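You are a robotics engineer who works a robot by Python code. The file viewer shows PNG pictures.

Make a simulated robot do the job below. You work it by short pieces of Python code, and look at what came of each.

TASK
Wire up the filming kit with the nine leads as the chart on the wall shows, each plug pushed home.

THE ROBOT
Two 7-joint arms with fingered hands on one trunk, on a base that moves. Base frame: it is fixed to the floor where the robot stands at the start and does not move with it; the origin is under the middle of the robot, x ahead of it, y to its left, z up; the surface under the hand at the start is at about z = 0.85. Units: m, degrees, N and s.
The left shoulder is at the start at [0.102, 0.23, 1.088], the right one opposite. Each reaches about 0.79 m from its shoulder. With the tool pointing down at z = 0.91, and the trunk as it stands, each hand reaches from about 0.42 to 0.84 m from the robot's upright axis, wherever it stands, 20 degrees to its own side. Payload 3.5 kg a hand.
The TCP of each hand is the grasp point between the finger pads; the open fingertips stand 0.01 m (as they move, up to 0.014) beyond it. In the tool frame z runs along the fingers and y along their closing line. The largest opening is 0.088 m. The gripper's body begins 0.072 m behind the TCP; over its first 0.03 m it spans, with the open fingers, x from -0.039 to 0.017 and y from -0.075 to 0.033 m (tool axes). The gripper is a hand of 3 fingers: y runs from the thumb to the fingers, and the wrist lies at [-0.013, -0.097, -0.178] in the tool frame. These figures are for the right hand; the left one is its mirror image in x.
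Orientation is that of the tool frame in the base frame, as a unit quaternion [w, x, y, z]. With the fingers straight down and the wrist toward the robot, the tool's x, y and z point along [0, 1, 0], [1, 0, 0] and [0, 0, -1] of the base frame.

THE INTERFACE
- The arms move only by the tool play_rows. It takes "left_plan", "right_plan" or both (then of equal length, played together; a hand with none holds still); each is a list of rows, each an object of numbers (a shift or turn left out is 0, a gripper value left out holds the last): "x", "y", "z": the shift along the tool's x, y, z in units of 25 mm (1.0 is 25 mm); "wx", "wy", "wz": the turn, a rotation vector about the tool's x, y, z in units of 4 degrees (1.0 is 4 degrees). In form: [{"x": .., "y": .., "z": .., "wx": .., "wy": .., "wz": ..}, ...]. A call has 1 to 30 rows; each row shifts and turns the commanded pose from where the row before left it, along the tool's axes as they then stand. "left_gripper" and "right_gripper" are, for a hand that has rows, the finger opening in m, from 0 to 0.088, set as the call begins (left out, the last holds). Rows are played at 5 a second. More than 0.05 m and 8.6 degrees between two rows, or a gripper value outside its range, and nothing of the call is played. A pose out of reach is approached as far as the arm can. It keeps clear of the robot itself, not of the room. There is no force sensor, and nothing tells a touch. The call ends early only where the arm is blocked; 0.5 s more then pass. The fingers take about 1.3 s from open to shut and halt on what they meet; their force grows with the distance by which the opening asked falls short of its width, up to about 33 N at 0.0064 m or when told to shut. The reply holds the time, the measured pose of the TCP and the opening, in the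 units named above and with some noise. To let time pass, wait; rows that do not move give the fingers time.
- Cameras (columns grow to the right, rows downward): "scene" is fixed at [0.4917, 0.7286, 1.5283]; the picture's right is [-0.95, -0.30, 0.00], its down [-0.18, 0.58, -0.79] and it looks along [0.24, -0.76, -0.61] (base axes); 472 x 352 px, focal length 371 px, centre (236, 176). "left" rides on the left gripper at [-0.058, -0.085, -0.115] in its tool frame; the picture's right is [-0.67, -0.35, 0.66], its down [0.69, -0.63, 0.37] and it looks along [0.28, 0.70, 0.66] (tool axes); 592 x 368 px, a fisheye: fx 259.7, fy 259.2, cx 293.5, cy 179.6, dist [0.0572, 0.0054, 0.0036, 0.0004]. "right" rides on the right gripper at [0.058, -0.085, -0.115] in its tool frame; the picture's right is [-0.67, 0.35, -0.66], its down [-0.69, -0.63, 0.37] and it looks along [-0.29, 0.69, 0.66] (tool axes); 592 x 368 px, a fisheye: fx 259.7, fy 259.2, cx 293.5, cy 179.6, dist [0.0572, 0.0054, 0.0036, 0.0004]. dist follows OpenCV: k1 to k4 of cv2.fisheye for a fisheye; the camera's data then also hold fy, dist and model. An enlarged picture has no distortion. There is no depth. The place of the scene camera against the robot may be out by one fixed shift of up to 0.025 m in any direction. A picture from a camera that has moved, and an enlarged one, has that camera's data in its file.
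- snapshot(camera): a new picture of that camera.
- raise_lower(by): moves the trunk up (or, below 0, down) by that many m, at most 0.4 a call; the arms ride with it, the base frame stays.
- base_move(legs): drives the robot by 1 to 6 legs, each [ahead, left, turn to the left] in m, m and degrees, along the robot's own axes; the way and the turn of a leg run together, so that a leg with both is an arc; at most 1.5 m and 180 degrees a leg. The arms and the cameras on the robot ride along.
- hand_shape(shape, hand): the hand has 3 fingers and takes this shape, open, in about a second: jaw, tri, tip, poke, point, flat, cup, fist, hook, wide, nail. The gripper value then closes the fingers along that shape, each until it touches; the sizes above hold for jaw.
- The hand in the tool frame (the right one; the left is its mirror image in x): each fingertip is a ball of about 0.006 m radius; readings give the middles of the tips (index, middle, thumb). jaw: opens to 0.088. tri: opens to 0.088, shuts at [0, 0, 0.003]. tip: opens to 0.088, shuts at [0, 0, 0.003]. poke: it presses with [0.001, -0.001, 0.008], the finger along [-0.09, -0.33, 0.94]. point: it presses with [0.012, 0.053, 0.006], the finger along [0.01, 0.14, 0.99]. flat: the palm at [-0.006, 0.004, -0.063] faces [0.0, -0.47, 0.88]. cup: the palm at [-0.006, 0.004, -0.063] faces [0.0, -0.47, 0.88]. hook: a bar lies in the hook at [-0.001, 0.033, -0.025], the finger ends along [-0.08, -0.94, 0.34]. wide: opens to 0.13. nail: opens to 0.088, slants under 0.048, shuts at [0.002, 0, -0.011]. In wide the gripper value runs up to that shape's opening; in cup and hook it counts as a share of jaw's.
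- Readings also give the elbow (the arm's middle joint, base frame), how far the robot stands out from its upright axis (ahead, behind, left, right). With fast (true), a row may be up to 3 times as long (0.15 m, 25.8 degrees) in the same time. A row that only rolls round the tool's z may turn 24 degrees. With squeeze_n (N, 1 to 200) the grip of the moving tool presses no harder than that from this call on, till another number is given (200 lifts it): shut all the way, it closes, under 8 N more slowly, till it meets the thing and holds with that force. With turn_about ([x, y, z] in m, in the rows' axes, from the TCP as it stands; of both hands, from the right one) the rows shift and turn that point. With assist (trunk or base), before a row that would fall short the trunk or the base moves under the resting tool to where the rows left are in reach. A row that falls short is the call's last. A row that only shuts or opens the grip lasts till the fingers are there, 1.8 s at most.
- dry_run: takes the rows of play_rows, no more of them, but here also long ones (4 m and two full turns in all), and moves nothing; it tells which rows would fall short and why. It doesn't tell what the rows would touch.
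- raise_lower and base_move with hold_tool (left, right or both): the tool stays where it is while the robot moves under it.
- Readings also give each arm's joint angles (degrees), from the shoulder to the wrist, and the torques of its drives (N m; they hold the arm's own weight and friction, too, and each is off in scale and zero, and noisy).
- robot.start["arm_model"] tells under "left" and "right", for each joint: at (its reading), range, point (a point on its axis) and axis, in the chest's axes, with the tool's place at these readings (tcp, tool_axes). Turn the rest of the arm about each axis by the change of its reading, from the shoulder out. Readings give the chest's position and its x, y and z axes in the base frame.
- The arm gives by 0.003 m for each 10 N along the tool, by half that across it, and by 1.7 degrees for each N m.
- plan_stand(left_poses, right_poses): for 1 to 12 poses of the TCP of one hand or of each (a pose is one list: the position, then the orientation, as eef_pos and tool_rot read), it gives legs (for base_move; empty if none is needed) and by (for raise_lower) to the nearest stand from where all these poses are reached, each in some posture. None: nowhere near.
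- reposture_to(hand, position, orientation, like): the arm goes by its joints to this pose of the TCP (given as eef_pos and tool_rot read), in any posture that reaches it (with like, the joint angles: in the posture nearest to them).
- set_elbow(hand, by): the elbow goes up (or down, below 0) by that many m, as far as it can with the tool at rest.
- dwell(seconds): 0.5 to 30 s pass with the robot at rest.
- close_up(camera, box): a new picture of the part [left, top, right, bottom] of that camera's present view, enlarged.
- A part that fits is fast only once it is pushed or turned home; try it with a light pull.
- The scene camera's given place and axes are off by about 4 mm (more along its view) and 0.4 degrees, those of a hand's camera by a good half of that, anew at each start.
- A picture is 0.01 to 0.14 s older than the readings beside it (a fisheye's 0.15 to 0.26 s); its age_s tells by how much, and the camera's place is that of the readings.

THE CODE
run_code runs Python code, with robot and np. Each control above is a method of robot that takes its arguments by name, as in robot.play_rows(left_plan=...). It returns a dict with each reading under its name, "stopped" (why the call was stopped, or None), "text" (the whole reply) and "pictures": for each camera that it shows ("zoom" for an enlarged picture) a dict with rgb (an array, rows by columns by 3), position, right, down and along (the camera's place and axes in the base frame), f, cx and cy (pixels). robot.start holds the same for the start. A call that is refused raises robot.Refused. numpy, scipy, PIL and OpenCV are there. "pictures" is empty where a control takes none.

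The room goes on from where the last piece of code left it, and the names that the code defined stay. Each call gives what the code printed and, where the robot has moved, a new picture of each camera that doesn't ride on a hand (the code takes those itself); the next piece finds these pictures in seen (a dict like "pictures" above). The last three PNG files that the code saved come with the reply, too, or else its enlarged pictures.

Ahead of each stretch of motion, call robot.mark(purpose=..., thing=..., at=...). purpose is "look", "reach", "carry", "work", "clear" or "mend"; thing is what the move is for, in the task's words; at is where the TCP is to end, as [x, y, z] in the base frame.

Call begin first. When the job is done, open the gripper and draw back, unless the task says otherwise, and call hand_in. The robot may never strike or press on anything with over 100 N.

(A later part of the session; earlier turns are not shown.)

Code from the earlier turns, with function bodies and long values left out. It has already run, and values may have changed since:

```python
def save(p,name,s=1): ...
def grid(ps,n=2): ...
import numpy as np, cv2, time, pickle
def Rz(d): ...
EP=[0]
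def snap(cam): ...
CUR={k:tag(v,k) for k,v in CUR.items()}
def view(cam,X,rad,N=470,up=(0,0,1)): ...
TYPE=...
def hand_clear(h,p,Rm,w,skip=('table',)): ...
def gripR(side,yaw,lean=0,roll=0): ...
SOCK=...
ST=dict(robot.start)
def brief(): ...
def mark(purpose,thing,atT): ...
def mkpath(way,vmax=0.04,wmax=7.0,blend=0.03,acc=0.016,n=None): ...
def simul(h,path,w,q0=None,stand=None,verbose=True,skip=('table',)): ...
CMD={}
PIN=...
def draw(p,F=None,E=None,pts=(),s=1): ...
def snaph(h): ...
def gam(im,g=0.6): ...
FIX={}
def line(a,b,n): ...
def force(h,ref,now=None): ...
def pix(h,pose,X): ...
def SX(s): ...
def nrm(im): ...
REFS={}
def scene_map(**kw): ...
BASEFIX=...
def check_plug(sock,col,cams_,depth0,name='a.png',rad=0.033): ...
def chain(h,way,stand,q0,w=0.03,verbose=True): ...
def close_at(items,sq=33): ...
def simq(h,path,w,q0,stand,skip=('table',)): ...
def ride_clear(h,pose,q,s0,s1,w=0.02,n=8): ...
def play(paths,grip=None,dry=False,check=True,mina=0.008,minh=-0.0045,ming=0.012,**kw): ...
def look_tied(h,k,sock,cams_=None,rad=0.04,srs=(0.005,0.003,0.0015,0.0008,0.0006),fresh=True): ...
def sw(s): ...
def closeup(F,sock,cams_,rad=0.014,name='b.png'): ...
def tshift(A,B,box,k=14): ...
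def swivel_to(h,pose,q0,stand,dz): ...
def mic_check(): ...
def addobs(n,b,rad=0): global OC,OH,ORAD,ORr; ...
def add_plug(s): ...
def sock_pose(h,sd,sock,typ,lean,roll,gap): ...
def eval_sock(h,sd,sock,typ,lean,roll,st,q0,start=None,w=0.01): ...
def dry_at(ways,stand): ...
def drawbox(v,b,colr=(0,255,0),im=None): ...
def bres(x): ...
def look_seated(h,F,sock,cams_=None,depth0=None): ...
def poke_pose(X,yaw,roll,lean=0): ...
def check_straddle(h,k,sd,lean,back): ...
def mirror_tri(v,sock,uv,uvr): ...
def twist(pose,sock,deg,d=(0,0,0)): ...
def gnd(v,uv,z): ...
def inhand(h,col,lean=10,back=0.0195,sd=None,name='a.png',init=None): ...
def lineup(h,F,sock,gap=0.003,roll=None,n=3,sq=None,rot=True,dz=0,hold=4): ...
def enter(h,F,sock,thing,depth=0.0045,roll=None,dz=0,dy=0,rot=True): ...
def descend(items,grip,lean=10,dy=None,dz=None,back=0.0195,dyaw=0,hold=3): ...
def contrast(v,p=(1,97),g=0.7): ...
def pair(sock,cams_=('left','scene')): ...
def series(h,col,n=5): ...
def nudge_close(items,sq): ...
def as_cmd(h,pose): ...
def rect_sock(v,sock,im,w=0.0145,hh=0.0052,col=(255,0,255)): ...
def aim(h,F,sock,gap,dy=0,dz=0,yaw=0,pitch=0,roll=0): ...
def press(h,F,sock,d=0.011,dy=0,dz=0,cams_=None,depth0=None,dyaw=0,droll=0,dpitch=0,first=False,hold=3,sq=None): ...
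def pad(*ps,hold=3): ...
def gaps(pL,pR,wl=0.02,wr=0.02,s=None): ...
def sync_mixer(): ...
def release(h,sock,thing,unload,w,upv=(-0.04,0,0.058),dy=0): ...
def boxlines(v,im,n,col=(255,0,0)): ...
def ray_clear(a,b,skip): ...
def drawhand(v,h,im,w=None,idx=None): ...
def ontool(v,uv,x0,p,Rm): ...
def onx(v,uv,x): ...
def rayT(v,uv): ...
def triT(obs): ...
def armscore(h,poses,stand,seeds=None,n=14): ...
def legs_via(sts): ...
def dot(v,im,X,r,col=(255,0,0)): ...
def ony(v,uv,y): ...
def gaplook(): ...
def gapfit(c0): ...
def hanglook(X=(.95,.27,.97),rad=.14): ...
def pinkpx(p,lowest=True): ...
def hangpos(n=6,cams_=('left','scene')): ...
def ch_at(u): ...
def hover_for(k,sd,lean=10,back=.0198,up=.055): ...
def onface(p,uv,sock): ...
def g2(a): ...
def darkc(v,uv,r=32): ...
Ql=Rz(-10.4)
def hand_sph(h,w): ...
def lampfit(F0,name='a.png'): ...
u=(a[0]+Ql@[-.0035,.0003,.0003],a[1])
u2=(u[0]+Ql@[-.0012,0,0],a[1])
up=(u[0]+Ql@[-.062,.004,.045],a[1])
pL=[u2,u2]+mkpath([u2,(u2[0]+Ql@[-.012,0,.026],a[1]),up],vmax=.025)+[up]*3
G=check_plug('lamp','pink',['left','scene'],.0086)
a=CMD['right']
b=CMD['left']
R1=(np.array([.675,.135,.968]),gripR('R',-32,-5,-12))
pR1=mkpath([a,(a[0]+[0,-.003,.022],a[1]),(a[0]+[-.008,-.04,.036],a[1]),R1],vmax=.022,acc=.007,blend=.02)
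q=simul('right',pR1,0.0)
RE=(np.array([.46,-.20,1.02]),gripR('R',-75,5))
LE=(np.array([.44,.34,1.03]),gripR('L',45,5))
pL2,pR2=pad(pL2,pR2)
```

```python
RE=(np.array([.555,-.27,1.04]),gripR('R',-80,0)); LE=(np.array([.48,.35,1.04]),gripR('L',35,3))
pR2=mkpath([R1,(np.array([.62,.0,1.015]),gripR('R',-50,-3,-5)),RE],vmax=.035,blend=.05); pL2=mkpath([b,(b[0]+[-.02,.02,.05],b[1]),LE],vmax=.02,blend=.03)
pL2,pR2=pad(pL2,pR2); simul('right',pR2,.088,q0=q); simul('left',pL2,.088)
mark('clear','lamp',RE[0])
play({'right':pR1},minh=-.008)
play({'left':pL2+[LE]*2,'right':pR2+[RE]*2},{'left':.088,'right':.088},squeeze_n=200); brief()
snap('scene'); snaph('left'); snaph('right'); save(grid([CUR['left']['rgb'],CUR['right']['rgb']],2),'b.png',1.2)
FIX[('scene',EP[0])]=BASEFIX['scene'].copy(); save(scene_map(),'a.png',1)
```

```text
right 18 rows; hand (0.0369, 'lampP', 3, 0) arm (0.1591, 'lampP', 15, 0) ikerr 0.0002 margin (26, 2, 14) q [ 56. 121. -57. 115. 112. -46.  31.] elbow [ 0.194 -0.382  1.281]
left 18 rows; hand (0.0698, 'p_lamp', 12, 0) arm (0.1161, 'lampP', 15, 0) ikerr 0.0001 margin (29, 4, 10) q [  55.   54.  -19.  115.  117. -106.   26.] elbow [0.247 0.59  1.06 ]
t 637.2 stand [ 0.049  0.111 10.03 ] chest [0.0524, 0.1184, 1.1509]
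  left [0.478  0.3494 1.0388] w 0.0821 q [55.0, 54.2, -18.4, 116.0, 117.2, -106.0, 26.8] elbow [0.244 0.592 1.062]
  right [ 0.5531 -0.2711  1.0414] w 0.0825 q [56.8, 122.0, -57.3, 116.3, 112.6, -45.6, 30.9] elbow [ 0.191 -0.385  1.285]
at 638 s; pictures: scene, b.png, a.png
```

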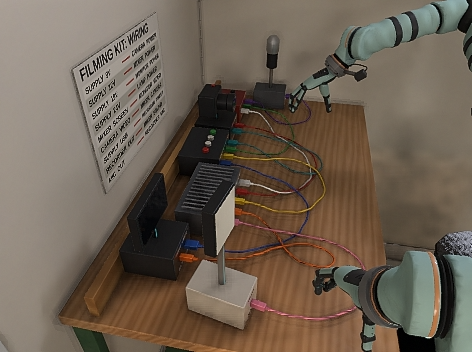

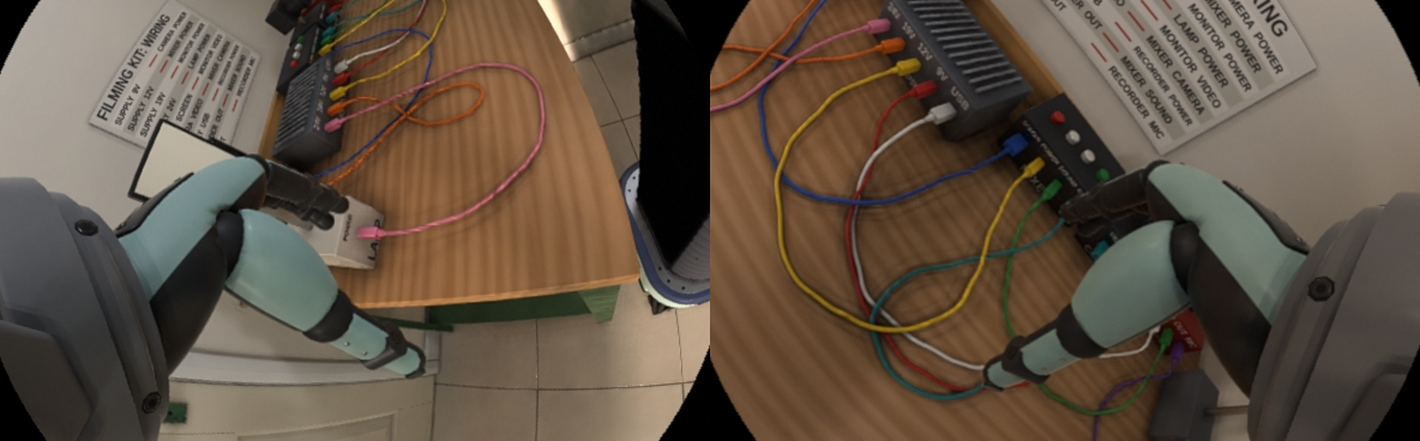

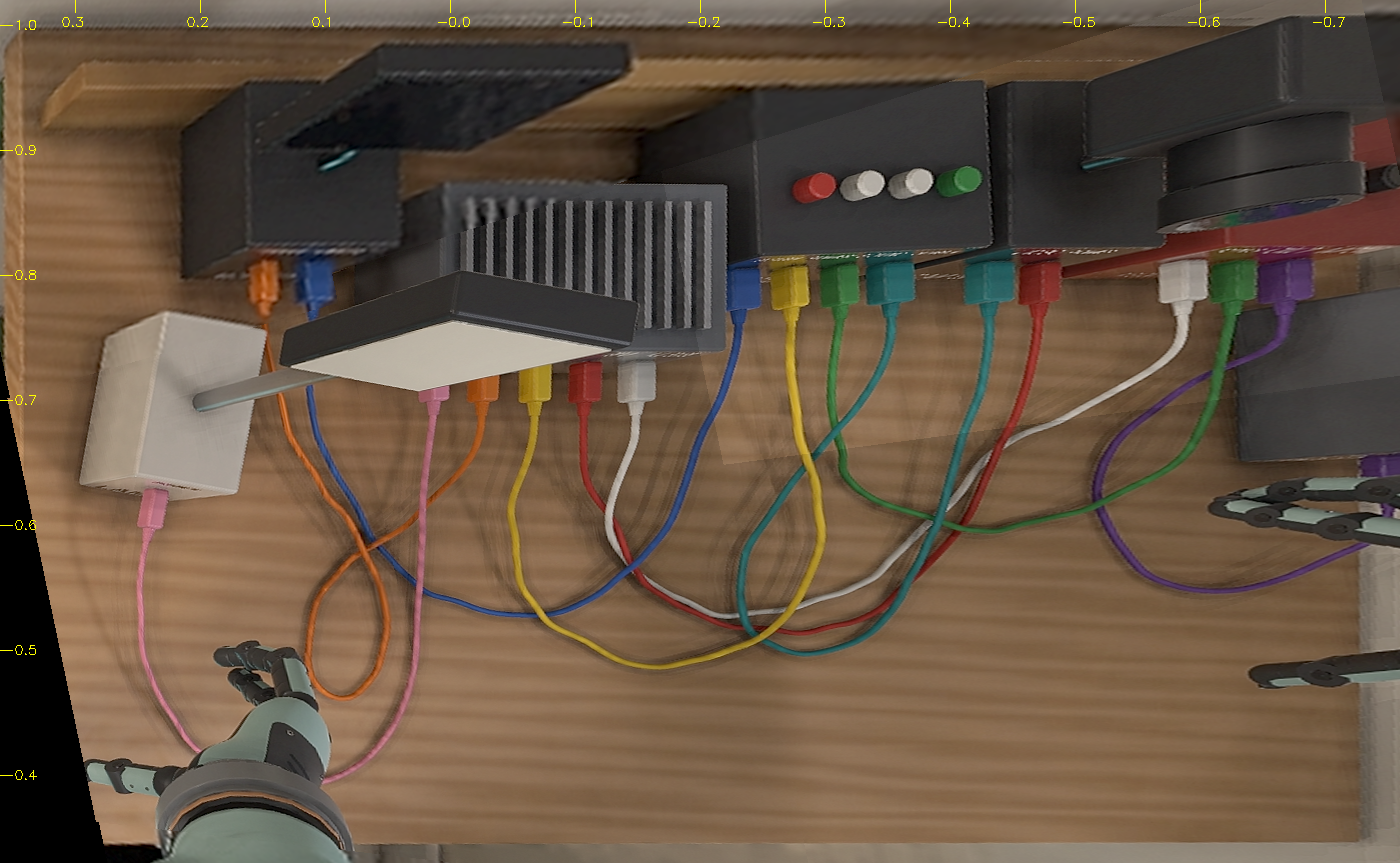

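```python
v=view('scene',(1.003,-.17,1.15),.3,N=900); v2=view('right',(1.003,-.17,1.12),.3,N=900); save(grid([gam(v['rgb'],.8),gam(v2['rgb'],.8)],2),'c.png',.78)
PLUGS=[('lamp','pink',['left','scene']),('monPOWER','orange',['scene']),('monVIDEO','blue',['scene']),('24V','pink',['left','right']),('19V','orange',['left','right']),('12V','yellow',['left','right']),('9V','red',['left','right']),('USB','white',['left','right']),
('mxSCREEN','blue',['right','scene']),('mxPOWER','yellow',['right','scene']),('mxSOUND','green',['right','scene']),('mxCAMERA','teal',['scene']),('camVIDEO','teal',['scene']),('camPOWER','red',['scene']),('recPOWER','white',['scene']),('recOUT','green',['right','scene']),('recMIC','purple',['right','scene']),('mic','purple',['scene'])]
import io,contextlib
tiles=[]
for s,col,cs in PLUGS:
    buf=io.StringIO()
    with contextlib.redirect_stdout(buf):
        try: G=check_plug(s,col,cs,PIN[TYPE[col]][2]-.0004,'tmp.png')
        except Exception as ex: print('ERR',ex); G=None
    L__=buf.getvalue().strip().split('\n'); print(s,col,'full',PIN[TYPE[col]][2]*1000,'|',L__[-1].split(' D ')[0],'| untied' if any('NOT TIED' in l for l in L__) else '')
    if G is not None:
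        c_=cs[0] if cs[0] in G['V'] else list(G['V'])[0]; im=cv2.resize(gam(draw(G['V'][c_],G),.6),(235,235),interpolation=cv2.INTER_AREA); cv2.putText(im,s,(4,16),0,.5,(255,255,0),1); tiles.append(im)
save(grid(tiles,6),'a.png',1); save(grid([gam(v['rgb'],.8),gam(v2['rgb'],.8)],2),'c.png',.78)
```

```text
lamp pink full 9.1 | tip-socket mm [ 8.74  0.13 -0.02] ypr [-0.42  0.16  3.18] [(149, 148, 0.04), (161, 161, 0.13)] 
monPOWER orange full 9.1 | tip-socket mm [ 8.59  0.05 -0.09] ypr [0.23 0.82 2.71] [(130, 130, 0.14)] 
monVIDEO blue full 9.0 | tip-socket mm [ 8.55 -0.08 -0.11] ypr [-0.79  0.43  0.99] [(148, 148, 0.03)] 
24V pink full 9.1 | tip-socket mm [ 8.65 -0.01  0.53] ypr [ 1.39 -1.79 -2.72] [(118, 112, 0.1), (138, 134, 0.08)] 
19V orange full 9.1 | tip-socket mm [ 8.55 -0.14  0.45] ypr [-0.39 -1.98 -0.41] [(154, 144, 0.07), (156, 155, 0.08)] 
12V yellow full 9.1 | tip-socket mm [ 8.54 -0.04  0.37] ypr [ 0.81 -0.81 -2.91] [(147, 147, 0.1), (153, 153, 0.07)] 
9V red full 9.1 | tip-socket mm [ 8.42 -0.07  0.42] ypr [ 0.04 -1.64 -2.9 ] [(156, 154, 0.08), (155, 153, 0.06)] 
USB white full 9.0 | tip-socket mm [ 8.67 -0.22  0.18] ypr [-0.06  0.15 -0.33] [(163, 154, 0.05), (165, 164, 0.05)] 
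mxSCREEN blue full 9.0 | tip-socket mm [ 8.85 -0.2   0.31] ypr [-0.57 -0.22 -2.  ] [(141, 115, 0.11), (67, 59, 0.06)] | untied
mxPOWER yellow full 9.1 | tip-socket mm [8.85 0.21 0.4 ] ypr [1.8  0.52 4.45] [(139, 133, 0.06), (119, 65, 0.24)] | untied
mxSOUND green full 14.0 | tip-socket mm [13.21  0.14  0.66] ypr [ 0.51 -0.18 -4.46] [(144, 143, 0.04), (118, 108, 0.06)] | untied
mxCAMERA teal full 9.0 | tip-socket mm [ 9.62 -0.33  0.44] ypr [-0.12  0.24 -0.3 ] [(144, 130, 0.06)] | untied
camVIDEO teal full 9.0 | tip-socket mm [ 9.29 -0.15  0.46] ypr [ 0.74 -0.14  0.97] [(144, 132, 0.05)] | untied
camPOWER red full 9.1 | tip-socket mm [ 8.49 -0.12  0.13] ypr [-0.52 -0.5  -1.12] [(147, 142, 0.06)] 
recPOWER white full 9.0 | tip-socket mm [ 9.06 -0.1   0.43] ypr [ 0.67 -0.39 -1.58] [(166, 155, 0.08)] | untied
recOUT green full 14.0 | tip-socket mm [13.41 -0.3  -0.05] ypr [-2.82  0.87  0.32] [(152, 150, 0.05), (162, 155, 0.1)] 
recMIC purple full 30.0 | tip-socket mm [30.07  0.58  0.68] ypr [ 1.41 -1.38 -5.  ] [(162, 132, 0.14), (170, 113, 0.22)] 
mic purple full 30.0 | tip-socket mm [31.07  0.23 -0.34] ypr [0.44 0.65 0.16] [(8, 5, 0.12)]
at 694 s; pictures: tmp.png, a.png, c.png
```

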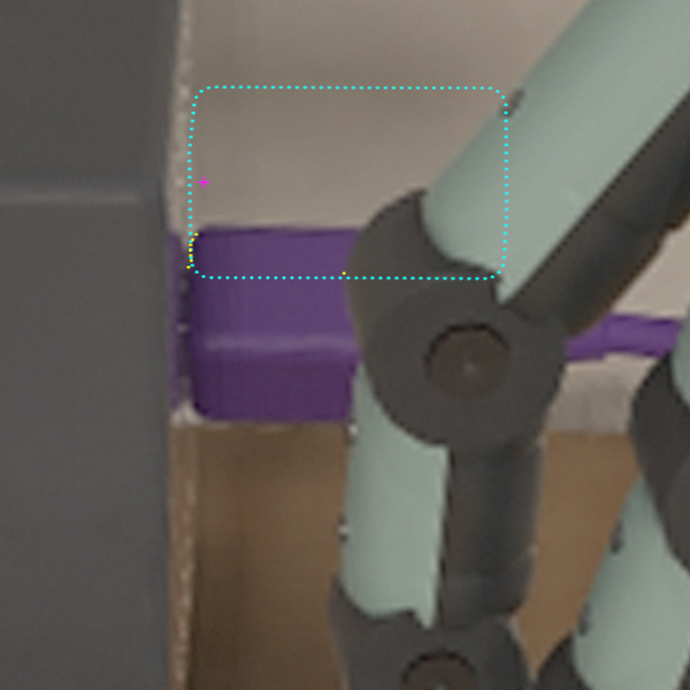

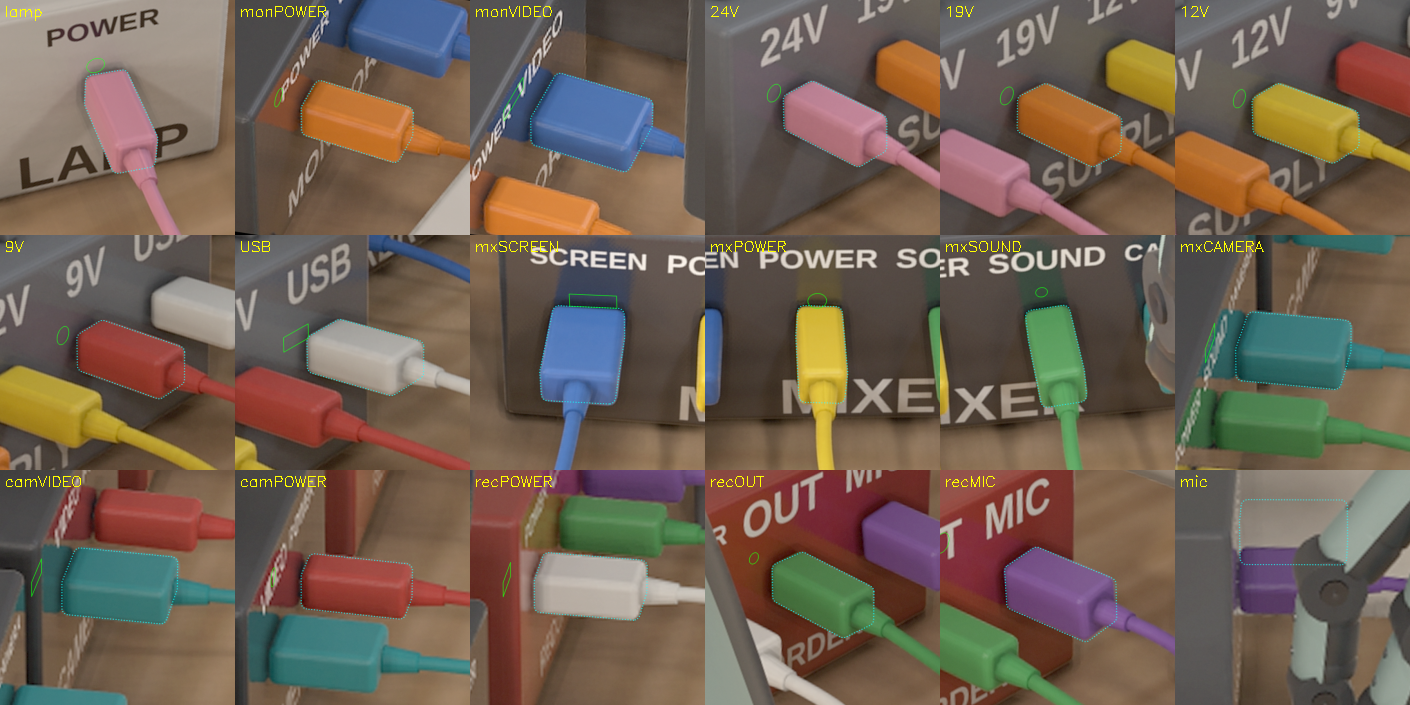

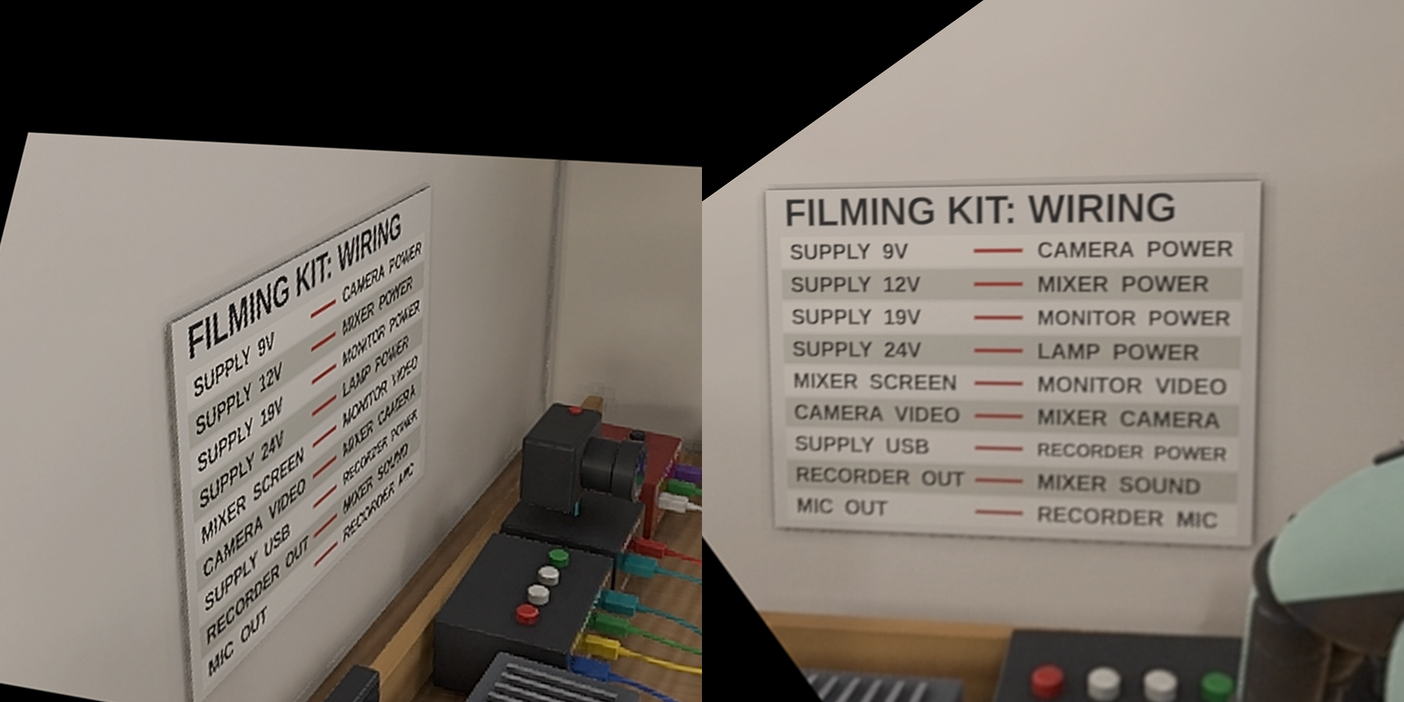

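```python
snap('scene'); FIX[('scene',CUR['scene']['ep'])]=BASEFIX['scene'].copy(); tiles=[]
for s in ['mxSCREEN','mxPOWER','mxSOUND','mxCAMERA','camVIDEO','camPOWER','recPOWER','recOUT','recMIC','mic','9V','12V']:
    v=view('scene',SX(s)-Rz(SOCK[s][2])[:,0]*.002,.017,N=350); im=gam(v['rgb'],.5).copy(); cv2.putText(im,s,(4,16),0,.55,(255,255,0),1); tiles.append(im)
save(grid(tiles,4),'a.png',1)
```

```text
at 696 s; pictures: a.png
```

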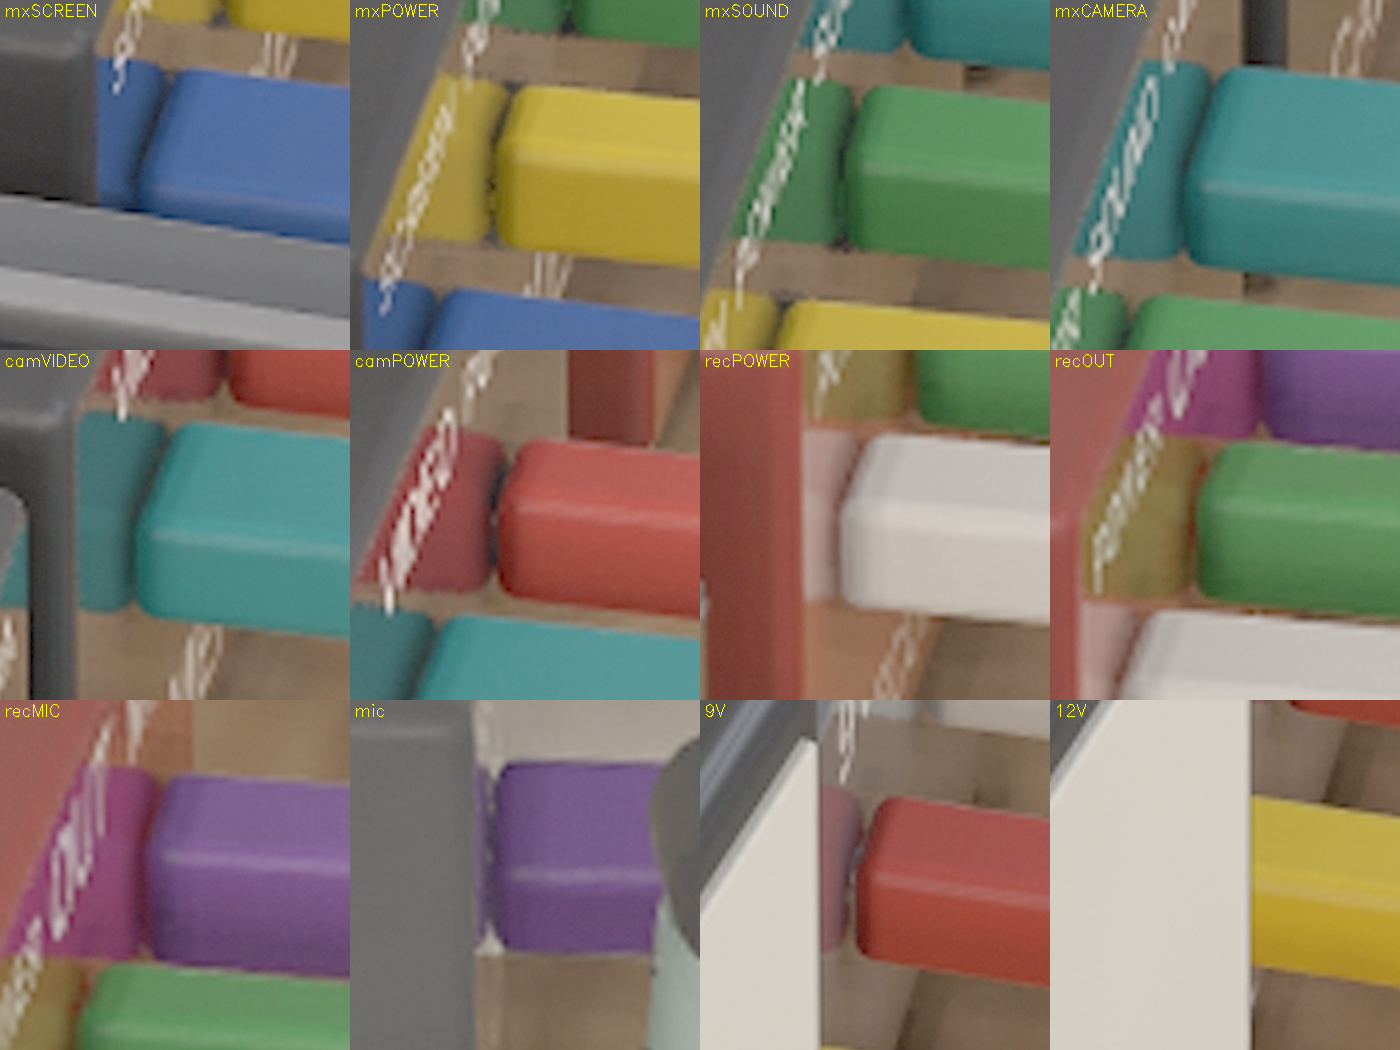

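Request:
hand_in()

```text
Handed in.
```

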